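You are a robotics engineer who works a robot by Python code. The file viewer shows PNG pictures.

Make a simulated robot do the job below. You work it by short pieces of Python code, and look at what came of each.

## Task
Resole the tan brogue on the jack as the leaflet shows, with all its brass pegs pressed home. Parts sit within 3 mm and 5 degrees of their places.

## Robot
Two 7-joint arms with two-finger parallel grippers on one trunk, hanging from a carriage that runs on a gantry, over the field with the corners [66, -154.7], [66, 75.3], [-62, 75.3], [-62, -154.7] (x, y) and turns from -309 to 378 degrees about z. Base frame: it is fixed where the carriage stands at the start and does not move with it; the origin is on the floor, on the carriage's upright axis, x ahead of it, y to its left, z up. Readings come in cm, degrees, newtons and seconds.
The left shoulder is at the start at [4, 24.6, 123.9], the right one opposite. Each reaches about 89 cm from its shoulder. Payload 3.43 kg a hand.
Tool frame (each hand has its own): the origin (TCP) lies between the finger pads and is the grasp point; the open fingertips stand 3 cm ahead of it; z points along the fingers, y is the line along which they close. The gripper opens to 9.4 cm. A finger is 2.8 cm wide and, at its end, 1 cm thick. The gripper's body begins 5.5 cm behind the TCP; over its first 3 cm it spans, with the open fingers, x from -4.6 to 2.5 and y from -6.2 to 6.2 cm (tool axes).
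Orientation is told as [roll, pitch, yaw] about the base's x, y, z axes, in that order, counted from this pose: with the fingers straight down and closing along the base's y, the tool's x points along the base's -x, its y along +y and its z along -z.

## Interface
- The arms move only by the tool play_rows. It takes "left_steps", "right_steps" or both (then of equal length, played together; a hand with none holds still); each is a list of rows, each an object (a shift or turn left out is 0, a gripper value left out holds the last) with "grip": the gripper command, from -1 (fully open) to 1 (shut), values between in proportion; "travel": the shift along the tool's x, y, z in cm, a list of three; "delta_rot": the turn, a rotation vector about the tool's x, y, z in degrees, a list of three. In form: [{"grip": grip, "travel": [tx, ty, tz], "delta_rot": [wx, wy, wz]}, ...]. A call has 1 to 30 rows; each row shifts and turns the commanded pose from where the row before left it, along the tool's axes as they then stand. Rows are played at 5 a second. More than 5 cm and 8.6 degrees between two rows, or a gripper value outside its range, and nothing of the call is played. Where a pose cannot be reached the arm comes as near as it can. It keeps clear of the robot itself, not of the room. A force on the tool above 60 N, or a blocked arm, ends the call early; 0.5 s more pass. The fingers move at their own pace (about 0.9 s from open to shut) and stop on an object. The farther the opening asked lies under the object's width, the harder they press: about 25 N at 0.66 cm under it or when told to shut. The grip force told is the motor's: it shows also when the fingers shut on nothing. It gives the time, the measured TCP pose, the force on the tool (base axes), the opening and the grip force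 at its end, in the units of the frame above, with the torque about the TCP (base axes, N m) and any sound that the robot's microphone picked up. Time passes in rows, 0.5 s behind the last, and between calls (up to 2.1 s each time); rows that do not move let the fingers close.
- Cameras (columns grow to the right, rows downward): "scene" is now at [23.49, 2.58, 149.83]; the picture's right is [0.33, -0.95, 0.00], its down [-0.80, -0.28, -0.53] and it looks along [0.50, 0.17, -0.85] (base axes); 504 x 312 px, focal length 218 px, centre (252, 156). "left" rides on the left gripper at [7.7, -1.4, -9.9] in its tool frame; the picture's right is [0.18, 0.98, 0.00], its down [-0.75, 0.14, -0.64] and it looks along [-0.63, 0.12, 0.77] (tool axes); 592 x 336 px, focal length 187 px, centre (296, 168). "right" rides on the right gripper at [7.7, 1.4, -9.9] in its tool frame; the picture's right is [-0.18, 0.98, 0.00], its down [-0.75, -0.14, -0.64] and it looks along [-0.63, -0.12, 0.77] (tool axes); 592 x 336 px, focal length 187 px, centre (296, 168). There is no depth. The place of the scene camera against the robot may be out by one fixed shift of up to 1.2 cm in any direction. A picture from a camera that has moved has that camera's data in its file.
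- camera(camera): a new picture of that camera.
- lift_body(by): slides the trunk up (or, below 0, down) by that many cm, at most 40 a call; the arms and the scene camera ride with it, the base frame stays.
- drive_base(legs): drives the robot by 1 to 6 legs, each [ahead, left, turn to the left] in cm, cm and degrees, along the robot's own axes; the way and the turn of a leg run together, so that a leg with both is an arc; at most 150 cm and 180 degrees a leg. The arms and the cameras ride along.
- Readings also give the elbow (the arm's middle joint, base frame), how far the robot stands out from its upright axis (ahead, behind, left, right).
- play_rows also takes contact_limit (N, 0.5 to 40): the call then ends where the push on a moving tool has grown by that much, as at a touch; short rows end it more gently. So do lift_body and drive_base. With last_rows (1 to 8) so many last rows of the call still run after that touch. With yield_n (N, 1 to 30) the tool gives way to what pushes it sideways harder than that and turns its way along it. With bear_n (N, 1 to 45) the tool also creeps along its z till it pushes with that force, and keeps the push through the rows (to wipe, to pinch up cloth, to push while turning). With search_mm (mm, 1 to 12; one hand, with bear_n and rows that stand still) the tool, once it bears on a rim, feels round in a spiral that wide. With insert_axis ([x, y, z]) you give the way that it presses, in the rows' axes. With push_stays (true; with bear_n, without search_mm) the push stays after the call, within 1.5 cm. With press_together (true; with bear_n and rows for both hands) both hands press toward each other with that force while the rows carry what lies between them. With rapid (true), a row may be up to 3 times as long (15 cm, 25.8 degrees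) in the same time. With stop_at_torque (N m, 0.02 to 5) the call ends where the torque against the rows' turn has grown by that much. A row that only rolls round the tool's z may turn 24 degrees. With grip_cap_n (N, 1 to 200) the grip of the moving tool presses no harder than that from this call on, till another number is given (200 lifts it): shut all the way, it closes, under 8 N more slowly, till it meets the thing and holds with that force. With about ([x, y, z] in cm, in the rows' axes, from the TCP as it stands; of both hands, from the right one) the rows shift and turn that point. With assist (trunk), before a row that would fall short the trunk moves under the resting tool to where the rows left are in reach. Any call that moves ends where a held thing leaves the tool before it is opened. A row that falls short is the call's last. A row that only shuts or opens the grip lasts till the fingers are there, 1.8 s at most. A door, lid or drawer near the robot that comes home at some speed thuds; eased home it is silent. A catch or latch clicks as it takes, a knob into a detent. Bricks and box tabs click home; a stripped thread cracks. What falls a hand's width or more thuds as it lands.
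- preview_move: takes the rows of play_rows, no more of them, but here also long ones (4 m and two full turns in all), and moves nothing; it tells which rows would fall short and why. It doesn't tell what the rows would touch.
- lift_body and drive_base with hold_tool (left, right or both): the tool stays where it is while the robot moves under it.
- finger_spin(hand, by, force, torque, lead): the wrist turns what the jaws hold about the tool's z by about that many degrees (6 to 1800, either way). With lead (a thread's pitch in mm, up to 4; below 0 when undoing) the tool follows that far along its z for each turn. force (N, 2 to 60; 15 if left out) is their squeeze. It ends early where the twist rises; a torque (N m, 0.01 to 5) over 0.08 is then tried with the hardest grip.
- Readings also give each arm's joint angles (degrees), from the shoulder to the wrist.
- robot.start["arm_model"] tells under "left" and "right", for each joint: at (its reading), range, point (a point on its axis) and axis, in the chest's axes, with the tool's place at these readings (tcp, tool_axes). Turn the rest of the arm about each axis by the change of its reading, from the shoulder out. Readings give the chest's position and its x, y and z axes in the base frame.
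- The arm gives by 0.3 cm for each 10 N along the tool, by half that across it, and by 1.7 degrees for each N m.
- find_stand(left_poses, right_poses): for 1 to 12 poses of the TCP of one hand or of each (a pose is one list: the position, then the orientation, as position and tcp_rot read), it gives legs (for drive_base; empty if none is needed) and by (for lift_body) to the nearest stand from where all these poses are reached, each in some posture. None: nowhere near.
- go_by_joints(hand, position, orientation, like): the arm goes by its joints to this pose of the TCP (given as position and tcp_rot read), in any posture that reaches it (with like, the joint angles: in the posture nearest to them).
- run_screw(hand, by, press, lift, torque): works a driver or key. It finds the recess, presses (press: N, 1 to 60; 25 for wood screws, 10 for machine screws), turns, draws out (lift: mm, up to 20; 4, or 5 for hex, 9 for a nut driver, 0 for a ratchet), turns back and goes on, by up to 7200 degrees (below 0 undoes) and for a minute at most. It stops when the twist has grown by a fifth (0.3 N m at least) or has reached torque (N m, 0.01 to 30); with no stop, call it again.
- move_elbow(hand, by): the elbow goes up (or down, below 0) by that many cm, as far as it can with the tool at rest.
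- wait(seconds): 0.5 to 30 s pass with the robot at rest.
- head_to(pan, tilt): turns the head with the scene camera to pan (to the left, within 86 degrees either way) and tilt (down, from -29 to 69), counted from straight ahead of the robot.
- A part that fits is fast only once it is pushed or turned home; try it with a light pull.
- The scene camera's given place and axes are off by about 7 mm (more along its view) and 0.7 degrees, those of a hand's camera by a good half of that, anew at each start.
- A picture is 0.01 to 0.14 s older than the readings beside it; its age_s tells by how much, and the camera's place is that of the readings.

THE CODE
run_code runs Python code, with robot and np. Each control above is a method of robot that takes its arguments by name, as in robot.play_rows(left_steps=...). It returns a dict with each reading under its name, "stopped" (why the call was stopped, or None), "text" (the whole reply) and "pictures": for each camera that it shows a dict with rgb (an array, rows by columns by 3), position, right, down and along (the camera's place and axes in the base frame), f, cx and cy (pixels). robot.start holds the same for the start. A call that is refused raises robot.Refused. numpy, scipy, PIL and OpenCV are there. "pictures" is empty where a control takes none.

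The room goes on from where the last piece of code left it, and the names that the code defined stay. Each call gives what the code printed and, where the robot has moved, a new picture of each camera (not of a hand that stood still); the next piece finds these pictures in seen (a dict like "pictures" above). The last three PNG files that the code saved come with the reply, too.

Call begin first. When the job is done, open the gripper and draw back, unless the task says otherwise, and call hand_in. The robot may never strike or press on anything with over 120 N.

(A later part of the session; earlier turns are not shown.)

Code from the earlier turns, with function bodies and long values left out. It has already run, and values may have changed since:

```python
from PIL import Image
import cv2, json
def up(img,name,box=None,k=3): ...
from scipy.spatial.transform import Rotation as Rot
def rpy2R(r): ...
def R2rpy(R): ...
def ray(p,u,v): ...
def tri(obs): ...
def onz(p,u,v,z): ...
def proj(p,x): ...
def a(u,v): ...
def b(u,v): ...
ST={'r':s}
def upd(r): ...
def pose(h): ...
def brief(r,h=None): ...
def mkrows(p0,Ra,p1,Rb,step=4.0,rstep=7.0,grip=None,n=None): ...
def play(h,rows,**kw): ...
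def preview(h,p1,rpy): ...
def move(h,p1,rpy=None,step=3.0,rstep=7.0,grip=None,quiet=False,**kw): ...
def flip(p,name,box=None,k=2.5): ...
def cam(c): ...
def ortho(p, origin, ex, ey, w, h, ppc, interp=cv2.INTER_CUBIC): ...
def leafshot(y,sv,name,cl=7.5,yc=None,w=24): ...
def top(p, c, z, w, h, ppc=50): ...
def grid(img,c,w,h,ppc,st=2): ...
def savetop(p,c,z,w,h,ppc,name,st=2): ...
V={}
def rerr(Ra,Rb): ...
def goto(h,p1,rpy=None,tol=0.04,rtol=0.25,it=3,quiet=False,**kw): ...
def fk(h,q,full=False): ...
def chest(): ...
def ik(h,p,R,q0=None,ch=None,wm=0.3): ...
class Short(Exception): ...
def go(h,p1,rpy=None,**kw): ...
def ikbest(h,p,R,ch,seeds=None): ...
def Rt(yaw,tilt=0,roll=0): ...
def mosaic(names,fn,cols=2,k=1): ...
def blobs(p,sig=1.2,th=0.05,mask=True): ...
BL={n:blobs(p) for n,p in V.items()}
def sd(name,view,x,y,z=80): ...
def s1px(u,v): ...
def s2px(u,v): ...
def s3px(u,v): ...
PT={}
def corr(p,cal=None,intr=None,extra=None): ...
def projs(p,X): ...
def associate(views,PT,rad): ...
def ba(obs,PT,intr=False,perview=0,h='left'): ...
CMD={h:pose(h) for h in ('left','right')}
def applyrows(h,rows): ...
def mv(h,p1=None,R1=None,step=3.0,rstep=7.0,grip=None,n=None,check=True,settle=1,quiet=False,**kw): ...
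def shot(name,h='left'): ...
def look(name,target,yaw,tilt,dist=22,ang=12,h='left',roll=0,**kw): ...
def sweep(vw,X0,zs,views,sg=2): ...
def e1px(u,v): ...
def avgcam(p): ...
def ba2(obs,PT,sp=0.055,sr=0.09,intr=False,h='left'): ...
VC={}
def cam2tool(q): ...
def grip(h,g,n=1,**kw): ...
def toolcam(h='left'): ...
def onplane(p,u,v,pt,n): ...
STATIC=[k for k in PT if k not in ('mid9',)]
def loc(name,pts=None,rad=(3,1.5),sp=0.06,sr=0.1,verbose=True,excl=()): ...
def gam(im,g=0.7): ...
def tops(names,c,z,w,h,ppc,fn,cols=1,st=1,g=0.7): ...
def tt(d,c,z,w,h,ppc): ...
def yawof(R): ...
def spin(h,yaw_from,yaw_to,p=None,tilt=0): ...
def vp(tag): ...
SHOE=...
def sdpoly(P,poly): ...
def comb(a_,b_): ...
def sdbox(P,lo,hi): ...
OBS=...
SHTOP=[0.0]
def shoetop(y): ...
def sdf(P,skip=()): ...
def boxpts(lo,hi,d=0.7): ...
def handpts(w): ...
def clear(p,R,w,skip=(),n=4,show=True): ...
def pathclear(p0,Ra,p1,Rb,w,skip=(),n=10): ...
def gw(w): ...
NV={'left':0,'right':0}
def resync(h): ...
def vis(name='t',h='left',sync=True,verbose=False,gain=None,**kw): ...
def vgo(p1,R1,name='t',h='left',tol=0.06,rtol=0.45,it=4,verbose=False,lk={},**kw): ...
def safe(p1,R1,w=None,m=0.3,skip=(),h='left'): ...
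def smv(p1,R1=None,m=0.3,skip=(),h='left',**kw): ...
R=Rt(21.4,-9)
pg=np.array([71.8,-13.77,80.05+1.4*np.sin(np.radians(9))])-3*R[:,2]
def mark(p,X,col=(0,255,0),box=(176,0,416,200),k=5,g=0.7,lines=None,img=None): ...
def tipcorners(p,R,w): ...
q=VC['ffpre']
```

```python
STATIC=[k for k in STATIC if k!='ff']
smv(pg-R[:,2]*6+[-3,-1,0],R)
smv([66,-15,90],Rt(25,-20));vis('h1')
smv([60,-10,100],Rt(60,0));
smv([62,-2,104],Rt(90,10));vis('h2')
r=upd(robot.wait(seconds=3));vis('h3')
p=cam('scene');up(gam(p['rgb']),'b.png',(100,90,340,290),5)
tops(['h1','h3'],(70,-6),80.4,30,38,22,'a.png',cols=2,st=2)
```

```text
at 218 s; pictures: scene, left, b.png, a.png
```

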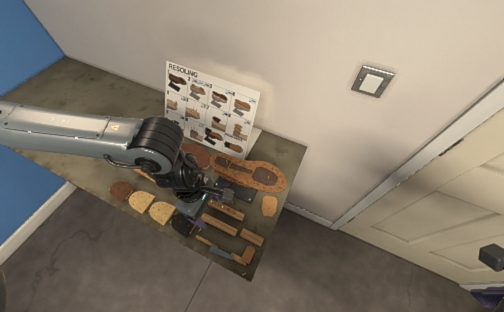

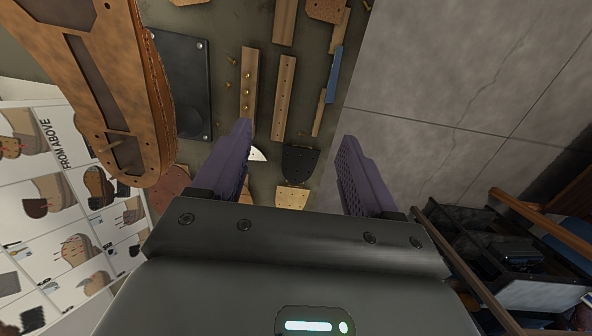

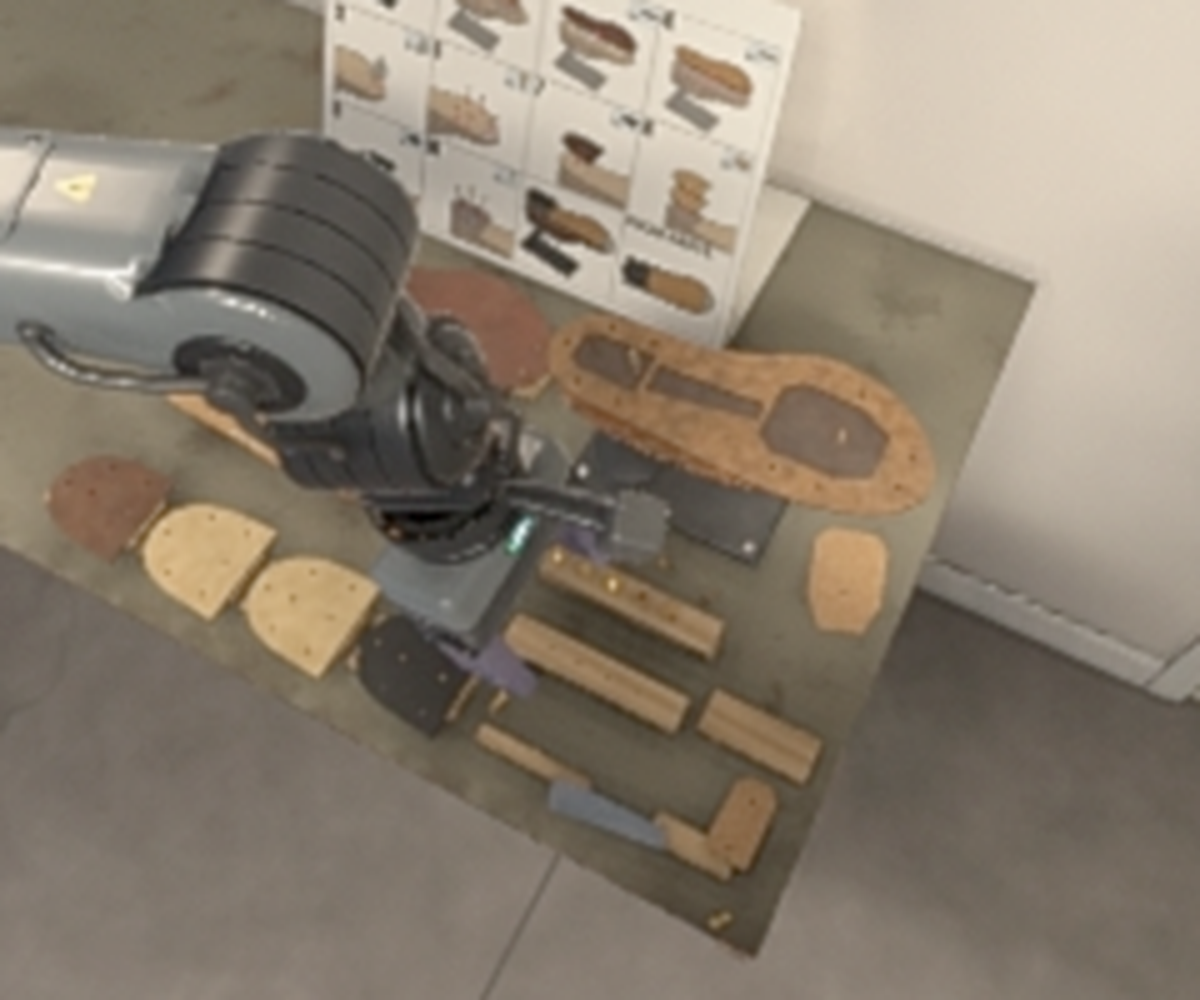

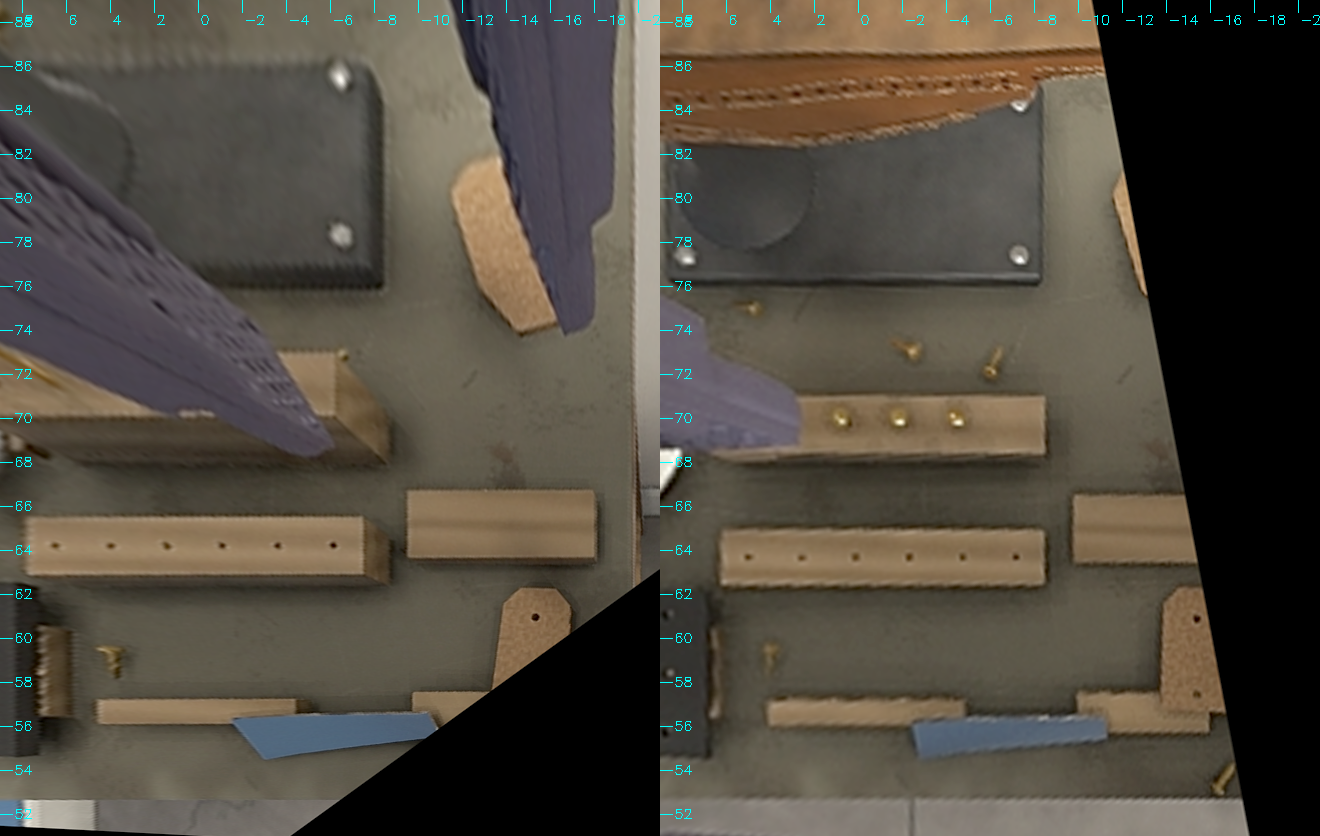

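```python
def cornerpose(c,R,sx=1):
    # TCP for which the tips' corner (tool x=sx*1.4, z=3) lies at c
    return np.array(c,float)-R@np.array([sx*1.4,0,3.])
hole=np.array([77.28,-15.3,80.5]);ax=np.array([np.cos(np.radians(197.6)),np.sin(np.radians(197.6)),0])
for tilt in (-25,-30,-35,-40):
    R=Rt(17.6,tilt);p=cornerpose([*(hole-ax*0.0)[:2],80.04],R);print(tilt,p);clear(p,R,7,n=5)
    print('   ',ik('left',p,R,[82,14,-127,90,-52,-16,-165]),ik('left',p,R,[82,14,-127,90,-52,-16,165]))
```

```text
-25 [ 77.28 -15.3   83.35]
[(-1.49, 'body', 'shoe'), (0.04, 'fingers', 'table'), (1.05, 'wrist', 'shoe'), (1.49, 'fingers', 'shoe'), (1.9, 'fingers', 'jack')]
    (array([  83.95,    4.2 , -136.02,   83.1 ,  -47.23,  -25.73, -170.54]), np.float64(0.0026911111539533778), np.float64(1.464687031269932)) (array([ 31.88,  19.34, -56.73,  83.14, -46.92, -71.92, 116.96]), np.float64(0.009369220290827344), np.float64(37.078317614337415))
-30 [ 77.01 -15.39  83.34]
[(-0.74, 'body', 'shoe'), (0.04, 'fingers', 'table'), (1.96, 'fingers', 'jack'), (2.15, 'fingers', 'shoe'), (2.33, 'wrist', 'shoe')]
    (array([  82.34,    3.75, -135.28,   84.11,  -49.52,  -32.94, -168.57]), np.float64(0.0026214665846766632), np.float64(3.4345579399767416)) (array([ 34.34,  22.21, -65.63,  86.09, -37.41, -72.53, 116.46]), np.float64(0.016517407951426918), np.float64(42.473313038121134))
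-35 [ 76.73 -15.47  83.3 ]
[(-0.1, 'body', 'shoe'), (0.04, 'fingers', 'table'), (2.04, 'fingers', 'jack'), (2.9, 'fingers', 'shoe'), (3.59, 'wrist', 'shoe')]
    (array([  80.39,    3.11, -134.61,   84.47,  -52.12,  -39.96, -166.42]), np.float64(0.002519795371910228), np.float64(5.579311649394498)) (array([ 42.85,  23.64, -80.11,  86.92, -37.38, -71.42, 129.  ]), np.float64(0.0156944857698924), np.float64(43.00043626997825))
-40 [ 76.46 -15.56  83.24]
[(0.04, 'fingers', 'table'), (0.64, 'body', 'shoe'), (2.15, 'fingers', 'jack'), (2.71, 'cam', 'blkF'), (3.4, 'fingers', 'lrack')]
    (array([  78.05,    2.35, -133.9 ,   84.13,  -55.08,  -46.85, -164.16]), np.float64(0.0023620031537364104), np.float64(7.8431664002917785)) (array([ 49.28,  23.04, -91.92,  87.48, -35.03, -72.38, 137.15]), np.float64(0.0031077436869673958), np.float64(34.85191117822163))
at 218 s; pictures: none, as the robot has not moved
```

```python
R=Rt(17.6,-42);pg=cornerpose([*hole[:2],80.06],R)
smv([62,-14,98],Rt(50,-15))
smv(pg+[-7,-2,7],Rt(22,-38));vis()
p1=pg+ax*4+[0,0,2.0];print(safe(p1,R));smv(p1,R,step=2);vis('ffpre')
print(ST['r']['left_joint angles'])
tops(['ffpre'],(78,-15),80.45,12,12,60,'b.png')
Image.fromarray(mark(VC['ffpre'],tipcorners(pg,R,7)+[hole],box=(196,90,396,220),k=6)).save('a.png')
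```

```text
[(2.06, 'fingers', 'table'), (3.89, 'fingers', 'lrack'), (4.47, 'body', 'shoe'), (4.49, 'fingers', 'blkF')]
[79.6, -2.7, -136.3, 90.5, -65.1, -49.0, -148.4]
at 223 s; pictures: scene, left, b.png, a.png
```

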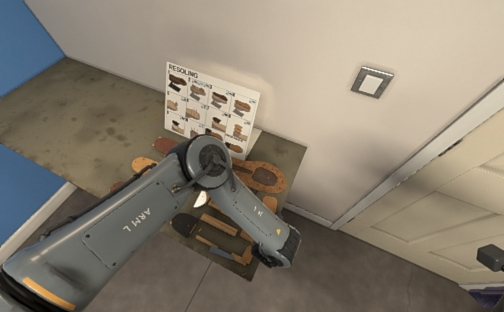

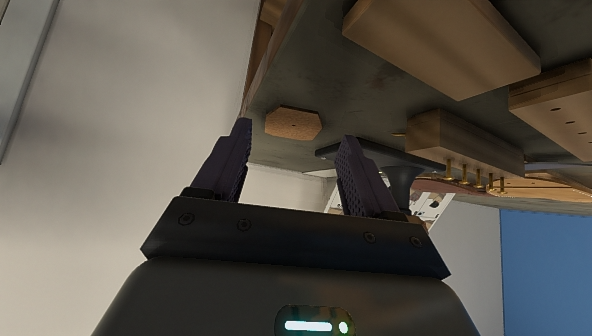

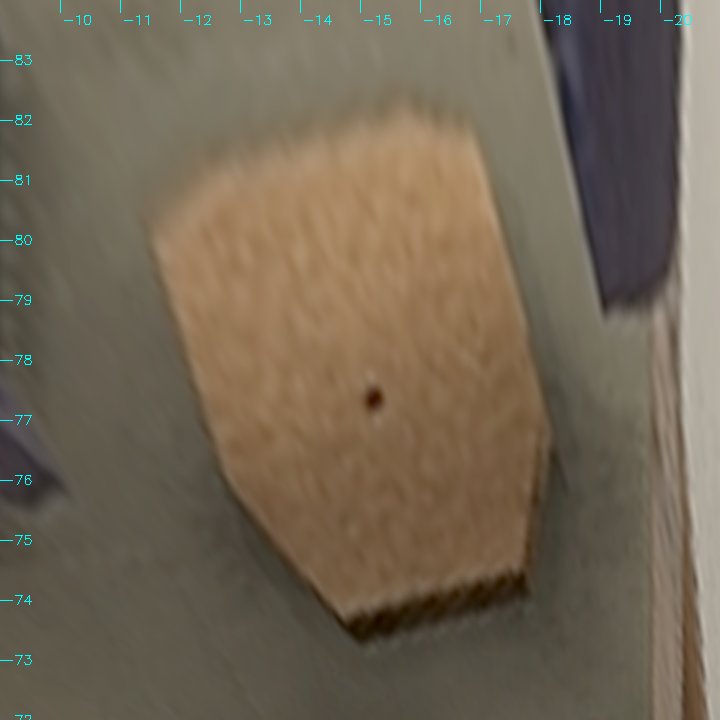

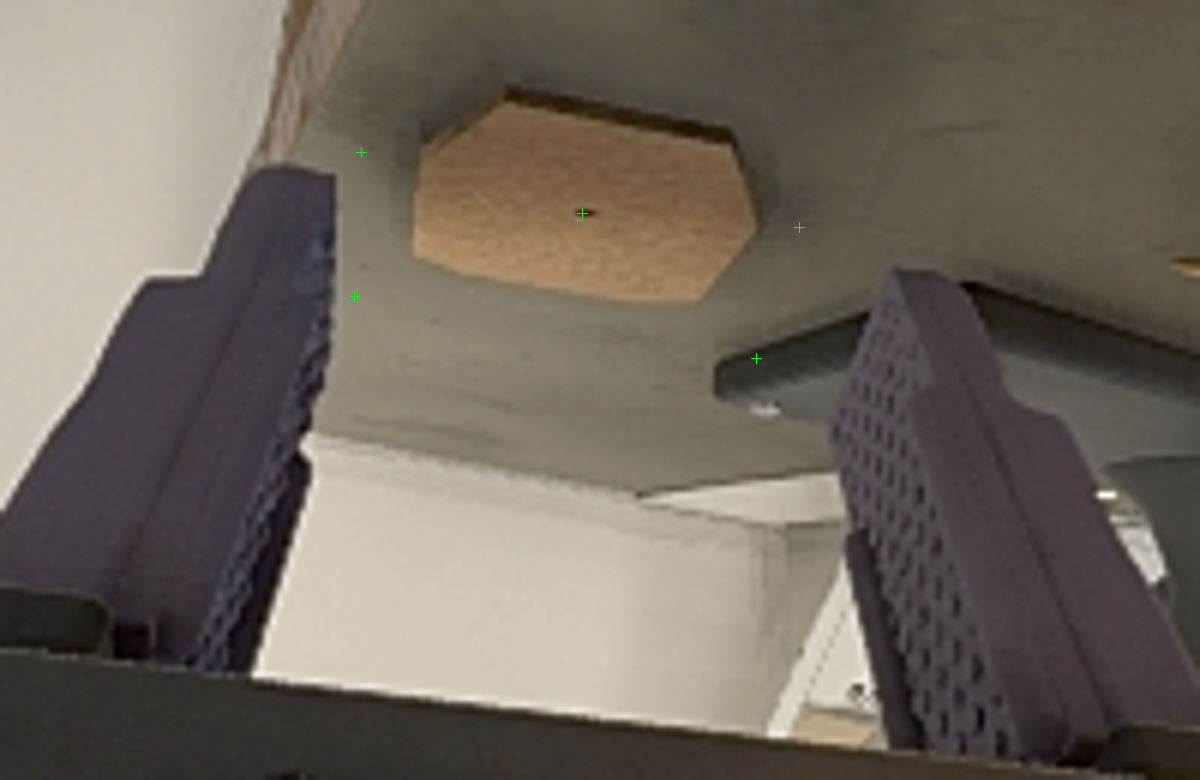

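```python
R=Rt(16.5,-42);hole=np.array([77.3,-15.25,80.5]);pg=cornerpose([*(hole-ax*0.3)[:2],80.08],R)
smv(pg+[0,0,0.7],R,step=1.2,m=0.3);t,_=vis('ffpre');print(t-pg)
r=mv('left',pg+[0,0,-0.4],R,n=8,contact_limit=2.0)
r=mv('left',CMD['left'][0]+[0,0,0.05],check=False)
r=grip('left',1,grip_cap_n=10);r=upd(robot.wait(seconds=0.7));brief(r,'left')
t,Rv=vis('ffg');print(t,R2rpy(Rv))
Image.fromarray(mark(VC['ffg'],[hole],box=(196,70,396,200),k=6)).save('a.png')
```

```text
Traceback (most recent call last):
  File "code43", line 3, in <module>
    smv(pg+[0,0,0.7],R,step=1.2,m=0.3);t,_=vis('ffpre');print(t-pg)
    ~~~^^^^^^^^^^^^^^^^^^^^^^^^^^^^^^^
  File "code38", line 27, in smv
    R1=CMD[h][1] if R1 is None else R1;safe(p1,R1,None,m,skip,h);kw.setdefault('quiet',True);return mv(h,p1,R1,**kw)
                                       ~~~~^^^^^^^^^^^^^^^^^^^^^
  File "code38", line 24, in safe
    if c[0][0]<m: raise Short(str(c))
                  ^^^^^^^^^^^^^^^^^^^
Short: [(0.21, 'body', 'shoe'), (0.78, 'fingers', 'table'), (2.3, 'fingers', 'jack'), (2.84, 'cam', 'blkF')]
at 223 s; pictures: none, as the robot has not moved
```

```python
R=Rt(16.5,-44);pg=cornerpose([*(hole-ax*0.1)[:2],80.08],R);clear(pg,R,7)
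smv(pg+ax*1.5+[0,0,0.7],R,step=1.2);vis()
smv(pg+[0,0,0.4],R,step=0.6,m=0.3);t,_=vis('ffpre');print(t-pg)
r=mv('left',pg+[0,0,-0.4],R,n=8,contact_limit=2.0)
r=mv('left',CMD['left'][0]+[0,0,0.05],check=False)
r=grip('left',1,grip_cap_n=10);r=upd(robot.wait(seconds=0.7));brief(r,'left')
t,Rv=vis('ffg');print(t,R2rpy(Rv))
Image.fromarray(mark(VC['ffg'],[hole],box=(196,70,396,200),k=6)).save('a.png')
```

```text
[(0.08, 'fingers', 'table'), (1.08, 'body', 'shoe'), (1.69, 'cam', 'blkF'), (2.17, 'fingers', 'jack')]
[-0.02 -0.12  0.53]
left t 226.3 pos [76.27, -15.6, 83.26] rot [-0.3, -43.9, 16.5] F [0.2, 0.0, 1.0] T [0.04, -0.03, 0.0] w 6.97 g 0.0 stop stopped in row 6 (left hand): the force on the tool changed by as much as was asked; the commanded pose now lies on the row's line, as far along as the tool got
    cmd [ 76.27 -15.6   83.26] meas-cmd [0. 0. 0.] rot err 0.0 q [79.4, -3.2, -141.4, 83.7, -54.2, -47.3, -157.1]
left t 226.7 pos [76.28, -15.6, 83.26] rot [-0.3, -43.9, 16.6] F [-0.1, -0.1, 0.7] T [0.01, -0.02, -0.01] w 6.97 g 0.0 stop None
    cmd [ 76.27 -15.6   83.31] meas-cmd [ 0.01  0.   -0.05] rot err 0.1 q [79.4, -3.1, -141.4, 83.7, -54.1, -47.3, -157.1]
left t 229.0 pos [76.32, -15.57, 83.26] rot [0.1, -43.8, 16.7] F [-0.5, 0.0, 0.3] T [0.02, -0.01, 0.03] w 5.39 g 9.4 stop None
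[ 76.36 -15.55  83.23] [  0.11 -43.78  16.71]
at 229 s; pictures: scene, left, a.png
```

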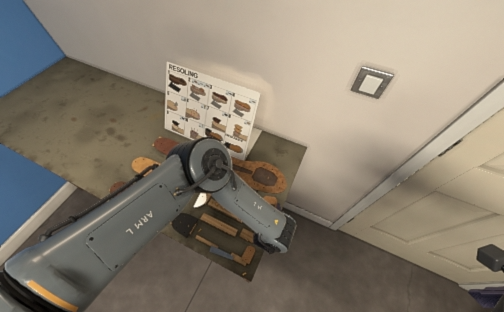

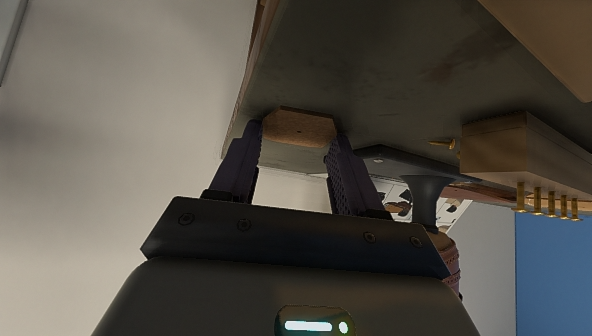

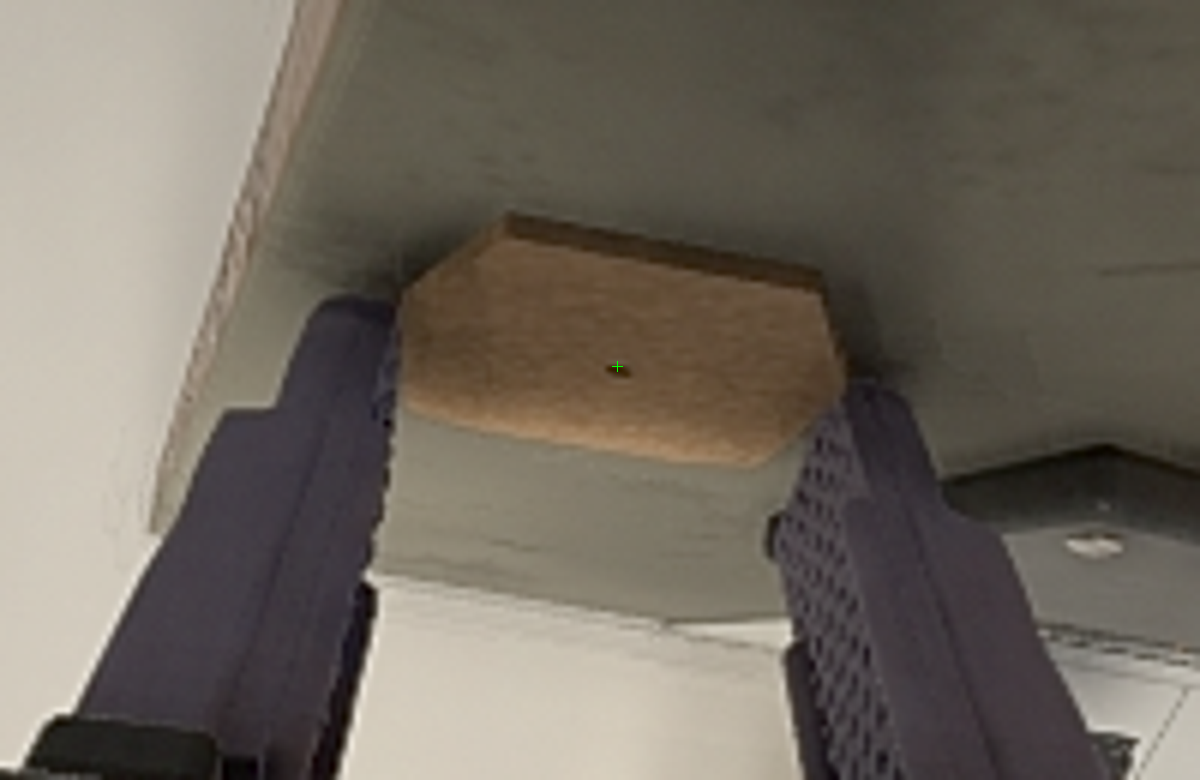

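```python
p0=CMD['left'][0].copy()
mv('left',p0+ax*0.5+[0,0,0.6],step=0.4,quiet=True);shot('t1')
smv(p0+ax*7+[0,0,3],step=1.5);r=smv(p0+ax*11+[0,0,12],step=2);shot('t2');brief(r,'left')
def crops(names,fn,box=(216,70,376,190),k=4,cols=2,g=0.7):
    mosaic([np.array(Image.fromarray(gam(V[n]['rgb'],g)).crop(box).resize(((box[2]-box[0])*k,(box[3]-box[1])*k),Image.BICUBIC)) for n in names],fn,cols)
crops(['ffg','t1','t2'],'a.png')
```

```text
left t 232.8 pos [65.78, -18.61, 95.07] rot [0.1, -43.8, 16.7] F [0.3, -1.0, 0.2] T [0.01, -0.03, -0.02] w 5.39 g 8.8 stop None
at 233 s; pictures: scene, left, a.png
```

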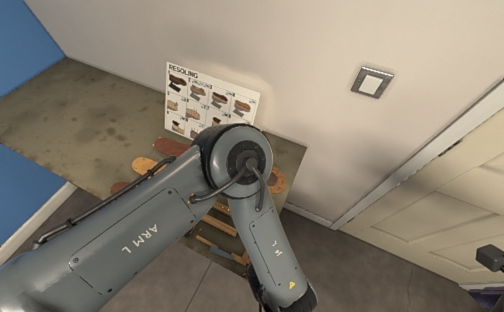

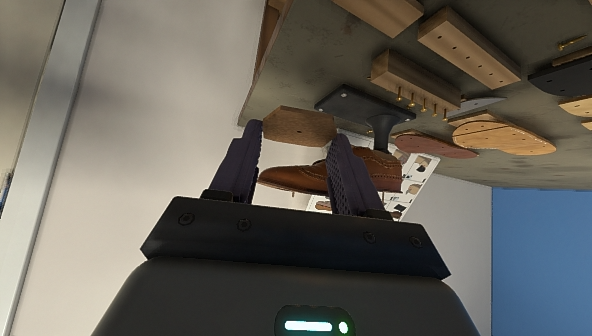

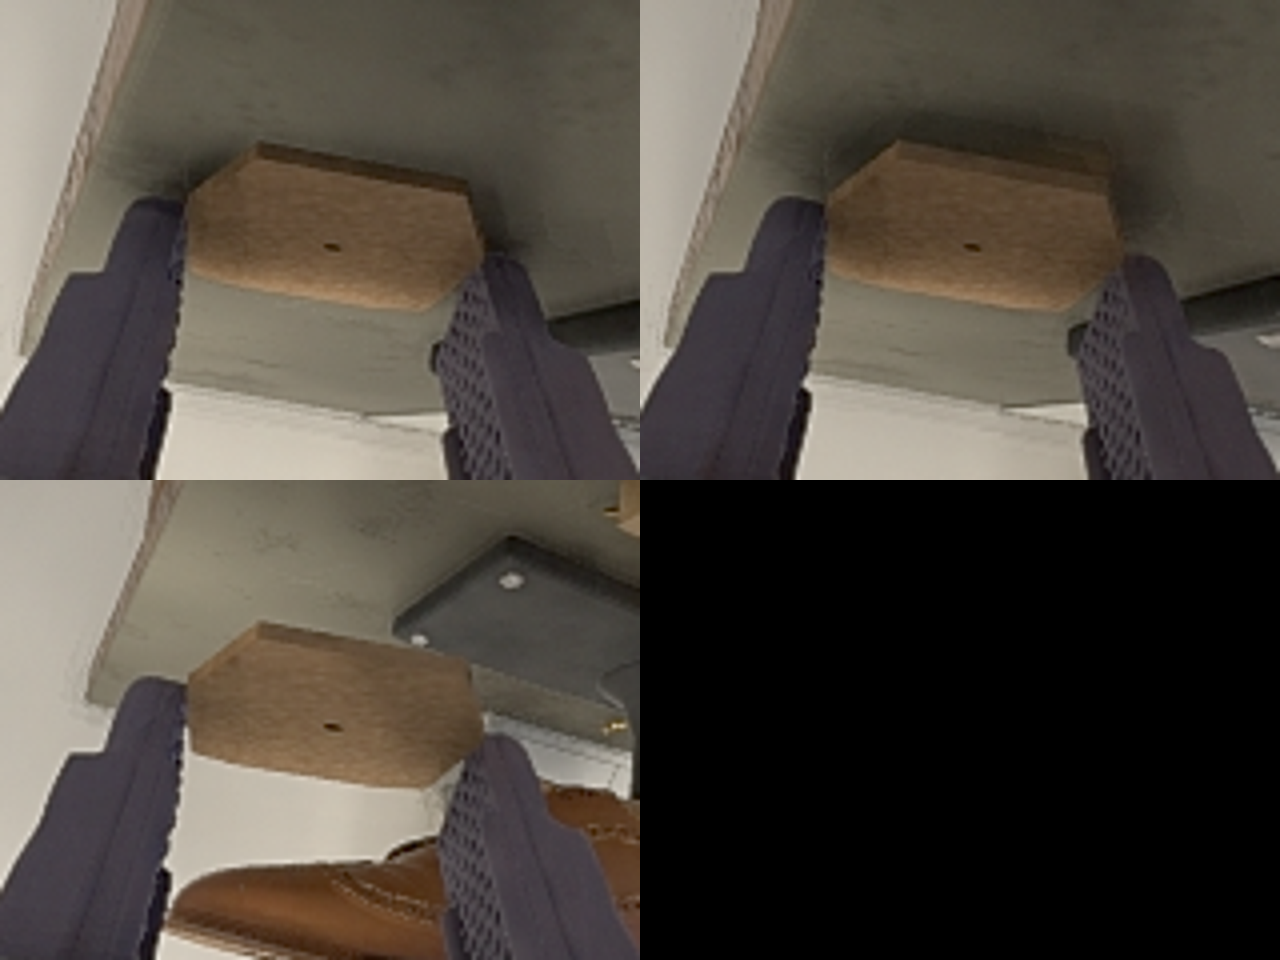

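```python
print(tt(dict(c1=(213,513),s4=(848,514),c10=(213,1052),c8=(863,1051)),(72,-12),80.3,14,12,45))
tops(['c1','c9','c10','f5'],(65,-14),81.2,12,6,50,'a.png',cols=2)
```

```text
(array([66.56, -9.76, 80.67]), [0.06, 0.03, 0.05, 0.04])
at 233 s; pictures: a.png
```

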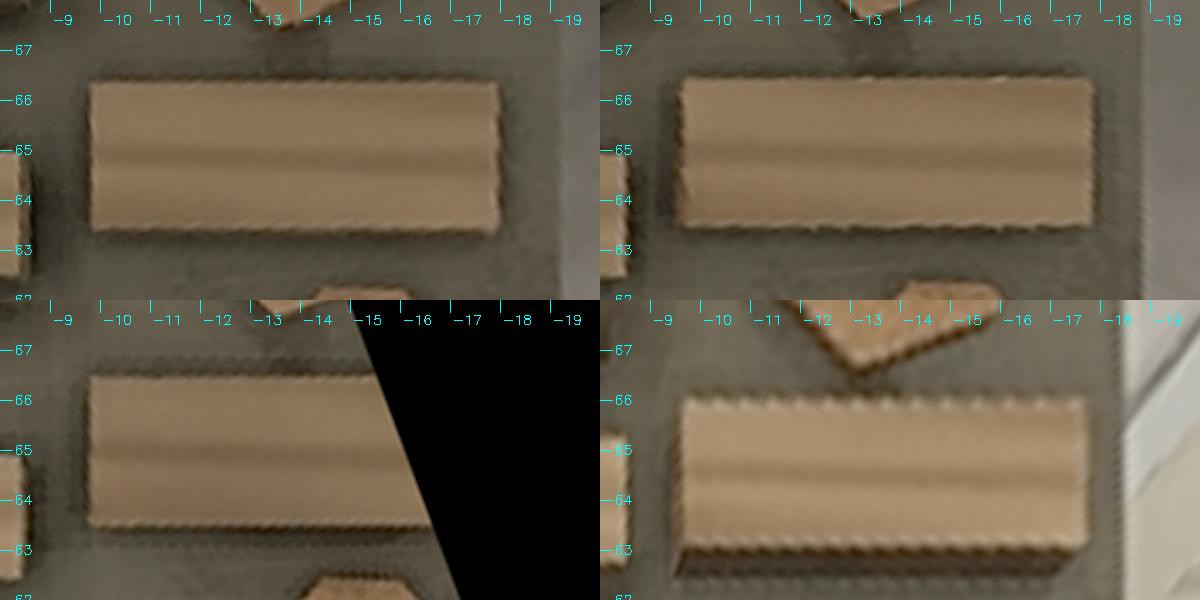

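```python
OBS['blkF']=((63.45,-18.15,80),(66.55,-9.7,80.72))
def Rz(a): return Rot.from_euler('z',a,degrees=True).as_matrix()
tg,Rg=cam2tool(VC['ffg']);hg=np.array([77.4,-15.23,80.5])
Rp=Rz(73.3)@Rg;pp=np.array([65,-15.08,81.2])+Rz(73.3)@(tg-hg)
print(pp,preview('left',pp+[0,0,6],Rp))
smv(pp+[0,0,6],Rp,quiet=False);vis()
smv(pp+[0,0,0.8],Rp,step=1.5);t,_=vis();print(t-pp)
r=mv('left',pp+[0,0,0.06],Rp,n=5,contact_limit=2.5)
t,_=vis('t1');print(t-pp)
crops(['t1'],'a.png',cols=1,k=6)
```

```text
[ 65.   -16.17  83.93] left hand would fall short: row 9 (row 9: joint 2, 5 at its end (1 is at the shoulder); short by 0.5 cm and 7.0 degrees; the last pose is in reach with the trunk moved by -5.0 cm; with assist the robot looks for a place from which the rows are in reach)
left t 235.7 pos [64.98, -15.99, 89.99] rot [0.2, -43.6, 89.7] F [-0.4, 0.4, 0.3] T [0.03, -0.01, 0.01] w 5.39 g 9.2 stop None
    cmd [ 65.   -16.17  89.93] meas-cmd [-0.02  0.18  0.06] rot err 0.31 q [85.9, -23.5, -142.5, 73.7, -83.7, 15.4, -86.7]
Traceback (most recent call last):
  File "code47", line 8, in <module>
    smv(pp+[0,0,0.8],Rp,step=1.5);t,_=vis();print(t-pp)
    ~~~^^^^^^^^^^^^^^^^^^^^^^^^^^
  File "code38", line 27, in smv
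    R1=CMD[h][1] if R1 is None else R1;safe(p1,R1,None,m,skip,h);kw.setdefault('quiet',True);return mv(h,p1,R1,**kw)
                                                                                                    ~~^^^^^^^^^^^^^^
  File "code21", line 17, in mv
    if 'every row is in reach' not in t: raise Short(t)
                                         ^^^^^^^^^^^^^^
Short: left hand would fall short: row 2 (row 2: joint 2, 5 at its end (1 is at the shoulder); short by 0.7 cm and 1.0 degrees; the last pose is in reach with the trunk moved by 5.0 cm; with assist the robot looks for a place from which the rows are in reach)
at 236 s; pictures: scene, left
```

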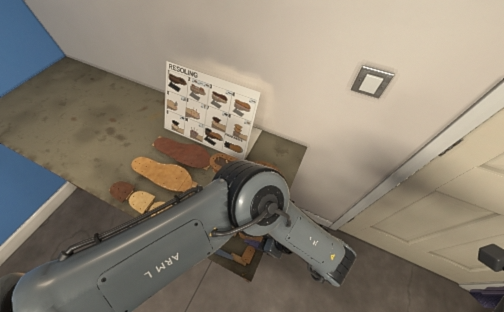

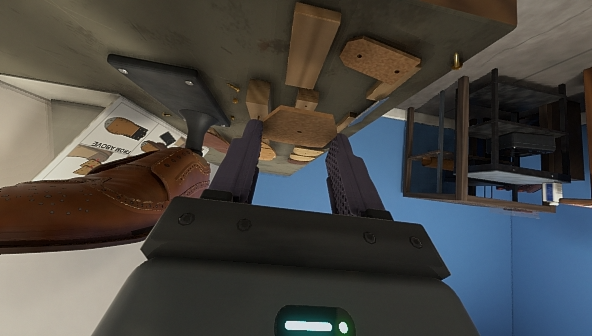

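```python
def drive(dx,dy,dth=0,hold='left'):
    kw={'hold_tool':hold} if hold else {}
    r=upd(robot.drive_base(legs=[[dx,dy,dth]],**kw));resync('left');resync('right');brief(r,'left');print(r['chest position'],r['left_joint angles']);return r
drive(0,-15);vis()
smv(pp+[0,0,0.8],Rp,step=1.5);t,_=vis();print(t-pp)
r=mv('left',pp+[0,0,0.06],Rp,n=5,contact_limit=2.5)
t,_=vis('t1');print(t-pp)
crops(['t1'],'a.png',cols=1,k=6)
```

```text
left t 239.3 pos [64.97, -16.04, 89.94] rot [0.1, -43.6, 89.7] F [0.1, -0.7, 0.0] T [0.01, -0.01, 0.02] w 5.39 g 8.6 stop None
[26.64, -39.47, 134.96] [91.3, -3.9, -146.7, 94.9, -76.5, 2.3, -83.5]
[0.03 0.   0.92]
left t 242.6 pos [64.9, -16.29, 83.91] rot [0.4, -43.9, 90.0] F [-0.2, 0.2, 0.4] T [0.04, -0.03, 0.01] w 5.39 g 9.4 stop stopped in row 5 (left hand): the force on the tool changed by as much as was asked; the commanded pose now lies on the row's line, as far along as the tool got
    cmd [ 64.9  -16.29  83.91] meas-cmd [0. 0. 0.] rot err 0.0 q [80.5, -4.9, -147.3, 81.8, -76.9, -1.4, -87.9]
[ 0.03 -0.02  0.05]
at 243 s; pictures: scene, right, left, a.png
```

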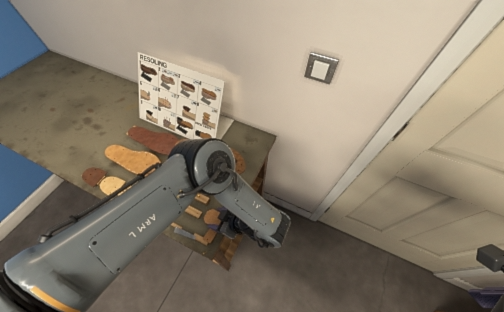

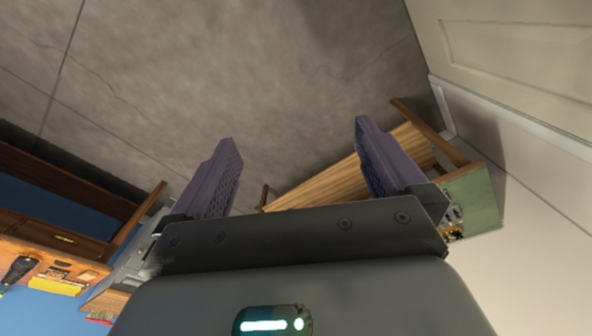

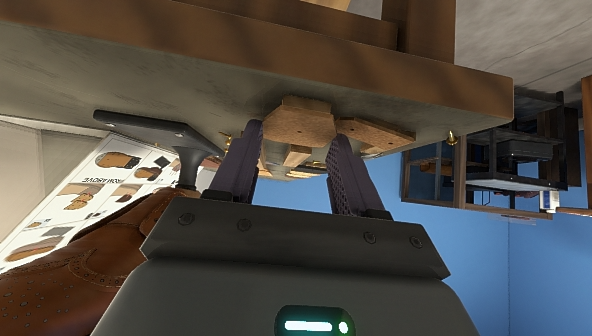

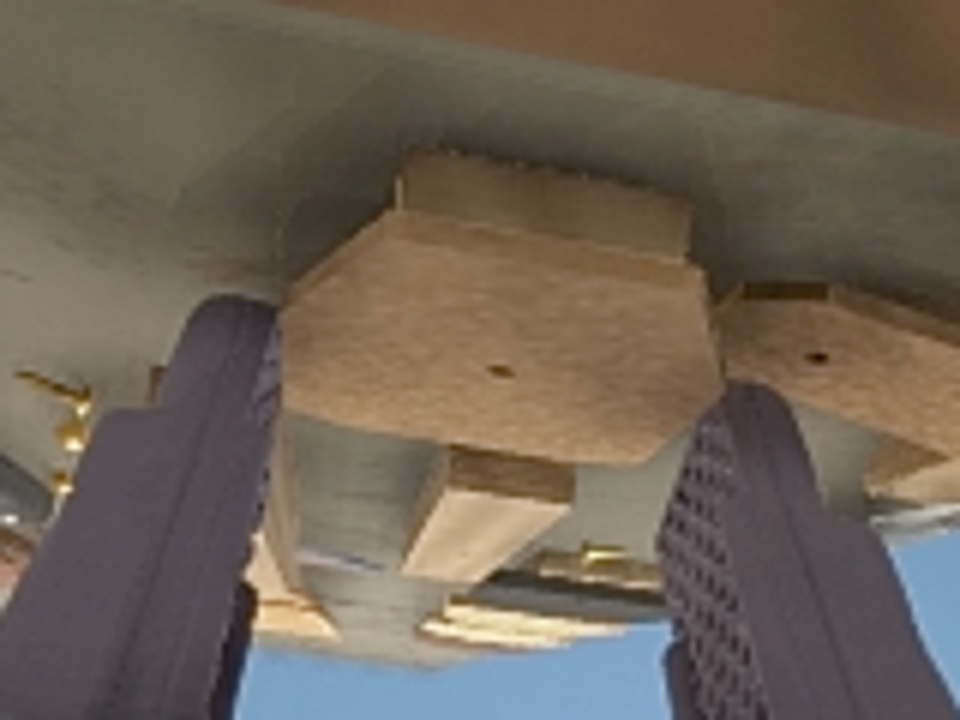

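```python
r=grip('left',gw(6.3));upd(robot.wait(seconds=0.5))
smv(CMD['left'][0]+[0,0,5],m=-1,step=1.5)
R=Rt(90,0)
smv([65,-14.3,91],R);vis('ffb1')
smv([65,-14.3,86],R);vis('ffb2',verbose=True)
print(ST['r']['left_joint angles'])
tops(['ffb1','ffb2'],(64,-14),81.2,12,10,55,'a.png',cols=2)
```

```text
ffb2 n 3 rms 0.18 ex [ 0.07  0.02  0.04  0.03 -0.04 -0.01] tool [ 64.99 -14.22  85.88] [ 0.02  0.3  89.75]
[83.0, 43.9, -125.3, 106.1, -51.8, -15.1, -121.8]
at 248 s; pictures: scene, left, a.png
```

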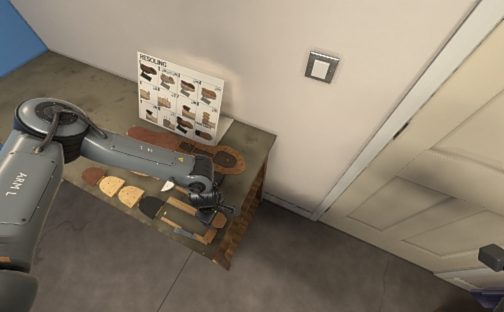

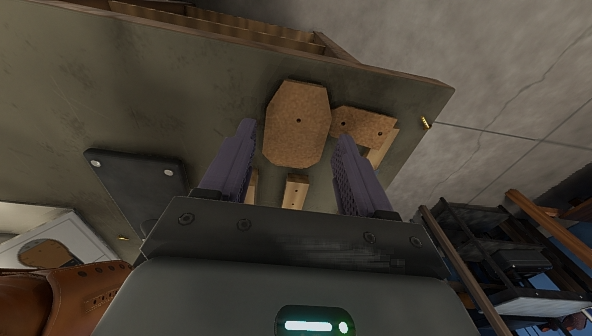

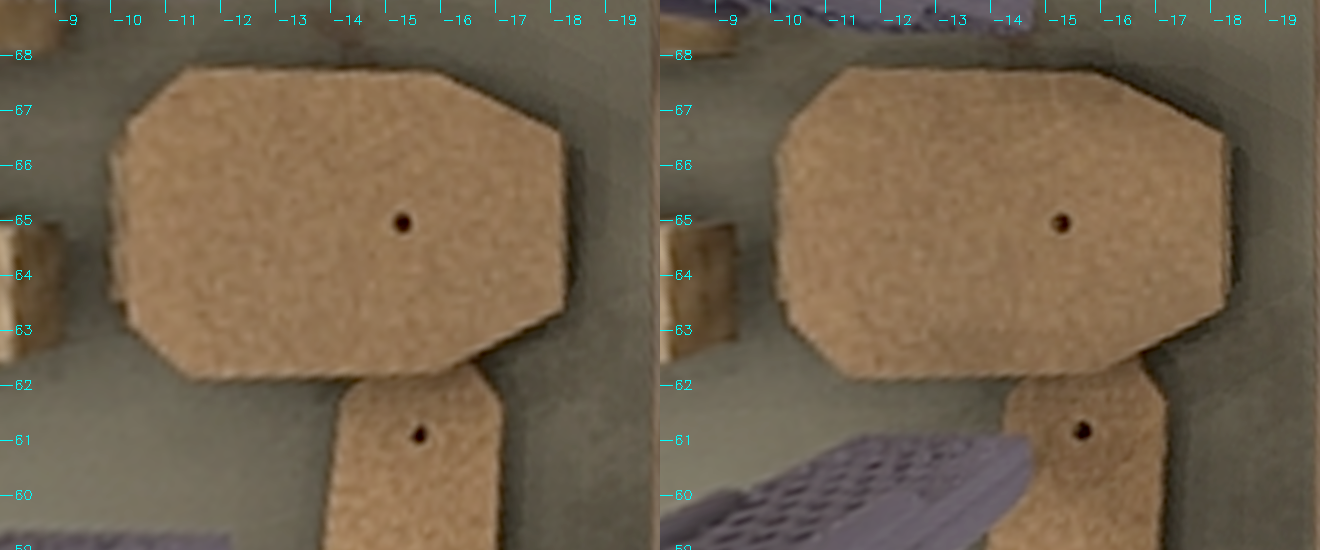

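```python
def nearblob(name,X,rad=6):
    uv=proj(VC[name],X);B=BL[name];d=np.linalg.norm(B[:,:2]-uv,axis=1);j=d.argmin()
    return B[j,:2] if d[j]<rad else None
X0=[64.95,-15.3,81.2];print(tri([(VC[n],*nearblob(n,X0)) for n in ('ffb1','ffb2')]))
grip('left',gw(6.6))
R=Rt(90,0);pg=np.array([64.95,-14.25,83.95])
vgo(pg,R,'t',step=1,tol=0.07)
r=grip('left',1,grip_cap_n=10);r=upd(robot.wait(seconds=0.7));brief(r,'left')
t,Rv=vis('ffg');print(t,R2rpy(Rv))
tops(['ffg'],(65,-14),81.2,12,10,60,'a.png')
```

```text
(array([ 64.95, -15.32,  81.2 ]), [0.0, 0.0])
vgo 4 err [0.01, 0.12, 0.06] 0.45 F [-0.2, -0.4, -0.3] w 6.61
left t 253.8 pos [64.87, -14.35, 84.04] rot [0.3, -0.1, 90.3] F [0.2, 0.0, -0.2] T [0.0, 0.0, 0.02] w 5.45 g 8.3 stop None
[ 65.01 -14.26  83.95] [ 0.23 -0.15 90.31]
at 254 s; pictures: scene, left, a.png
```

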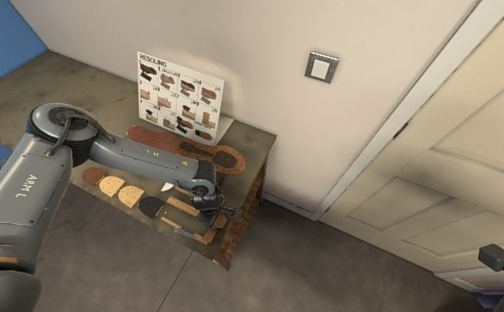

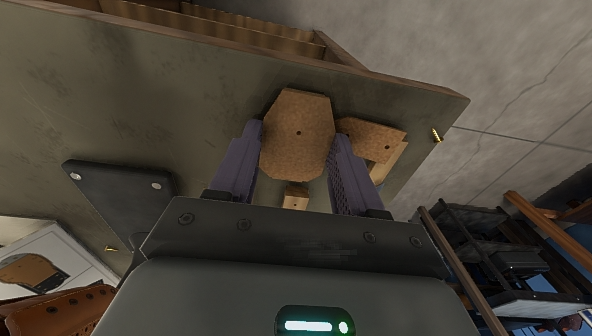

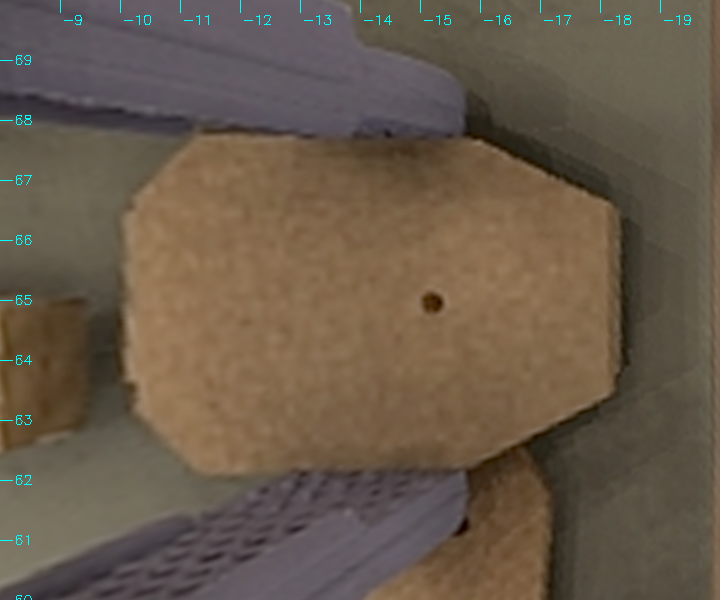

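```python
TC=toolcam()
def tcimg(name): 
    q=dict(TC);q['rgb']=V[name]['rgb'];return q
def toolpt(name,X,z=None,rad=5):
    # refine a dark hole seen in the hand, on the tool plane z
    uv=proj(TC,X);B=blobs(V[name],mask=False);d=np.linalg.norm(B[:,:2]-uv,axis=1);j=d.argmin()
    if d[j]>rad: return None
    return onz(TC,*B[j,:2],X[2] if z is None else z)
hT=toolpt('ffg',np.array([1.0,0,2.77]));print(hT)
smv([65,-14.25,86],step=1,m=-1);smv([66,-14,104]);shot('t1');print(toolpt('t1',hT),ST['r']['left_grip_width'])
hT=toolpt('t1',hT)
PINF=np.array([80.84,-12.125]);PINH=[np.array([80.46,6.485]),np.array([80.455,3.08])]
Rp=Rt(90,-1.2)
def over(X,z,hT,R): return np.array([X[0],X[1],z])-R@hT
smv(over(PINF,101.5,hT,Rp),Rp);vis('t2',verbose=True)
vgo(over(PINF,98.7,hT,Rp),Rp,'hov',step=1.5,verbose=True)
t,Rv=cam2tool(VC['hov']);print('hole at',t+Rv@hT)
Image.fromarray(mark(VC['t2'],[[*PINF,97.95],PT['S4'],PT['S5']],box=(196,30,396,200),k=5)).save('a.png')
tops(['hov'],(80.8,-12),98.7,14,11,60,'b.png')
```

```text
[0.96 0.05 2.77]
None 5.45
Traceback (most recent call last):
  File "code51", line 16, in <module>
    smv(over(PINF,101.5,hT,Rp),Rp);vis('t2',verbose=True)
        ~~~~^^^^^^^^^^^^^^^^^^
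  File "code51", line 15, in over
    def over(X,z,hT,R): return np.array([X[0],X[1],z])-R@hT
                                                       ~^~~
ValueError: matmul: Input operand 1 does not have enough dimensions (has 0, gufunc core with signature (n?,k),(k,m?)->(n?,m?) requires 1)
at 257 s; pictures: scene, left
```

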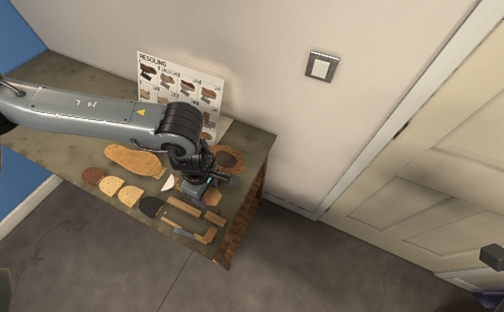

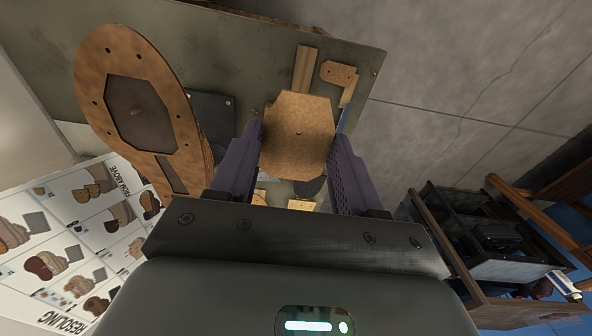

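```python
hT=np.array([0.96,0.05,2.77])
def intool(name,z=2.77,c=(0,0),w=10,h=12,ppc=60,marks=(),lines=()):
    im=gam(ortho(tcimg(name),[c[0],c[1],z],[0,1,0],[-1,0,0],w,h,ppc))
    f=lambda m:np.array([im.shape[1]/2+(m[1]-c[1])*ppc,im.shape[0]/2-(m[0]-c[0])*ppc])
    for m in marks: cv2.drawMarker(im,tuple(int(round(v)) for v in f(m)),(0,255,0),cv2.MARKER_CROSS,9,1)
    for l in lines: cv2.polylines(im,[np.round(np.array([f(m) for m in l])*16).astype(np.int32)],False,(0,255,255),1,cv2.LINE_AA,4)
    return im
smv(over(PINF,101.5,hT,Rp),Rp);vis('t2',verbose=True)
vgo(over(PINF,98.7,hT,Rp),Rp,'hov',step=1.5,verbose=True)
t,Rv=cam2tool(VC['hov']);print('hole at',t+Rv@hT)
mosaic([intool(n,w=8,h=10,c=(0,0),marks=[hT],lines=[[(-5,.05),(5,.05)]]) for n in ('ffg','t1','hov')],'b.png',3)
Image.fromarray(mark(VC['t2'],[[*PINF,97.95],PT['S4'],PT['S5']],box=(196,30,396,200),k=5)).save('a.png')
```

```text
t2 n 10 rms 0.14 ex [-0.03  0.02 -0.03  0.08 -0.06 -0.06] tool [ 80.79 -11.26 104.46] [-0.3  -0.99 89.72]
hov n 8 rms 0.17 ex [-0.01 -0.03 -0.03  0.03 -0.04  0.02] tool [ 80.82 -11.23 101.56] [-0.15 -1.45 89.76]
hov n 8 rms 0.15 ex [-0.07  0.04  0.06  0.08 -0.    0.03] tool [ 80.83 -11.26 101.45] [-0.1  -1.48 90.25]
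hov n 8 rms 0.16 ex [-0.01  0.01 -0.05  0.06 -0.03  0.02] tool [ 80.93 -11.22 101.48] [-0.13 -1.45 90.24]
vgo 3 err [0.04, 0.01, -0.01] 0.37 F [-0.6, 0.1, -0.5] w 5.45
hole at [ 80.89 -12.11  98.69]
at 261 s; pictures: scene, left, b.png, a.png
```

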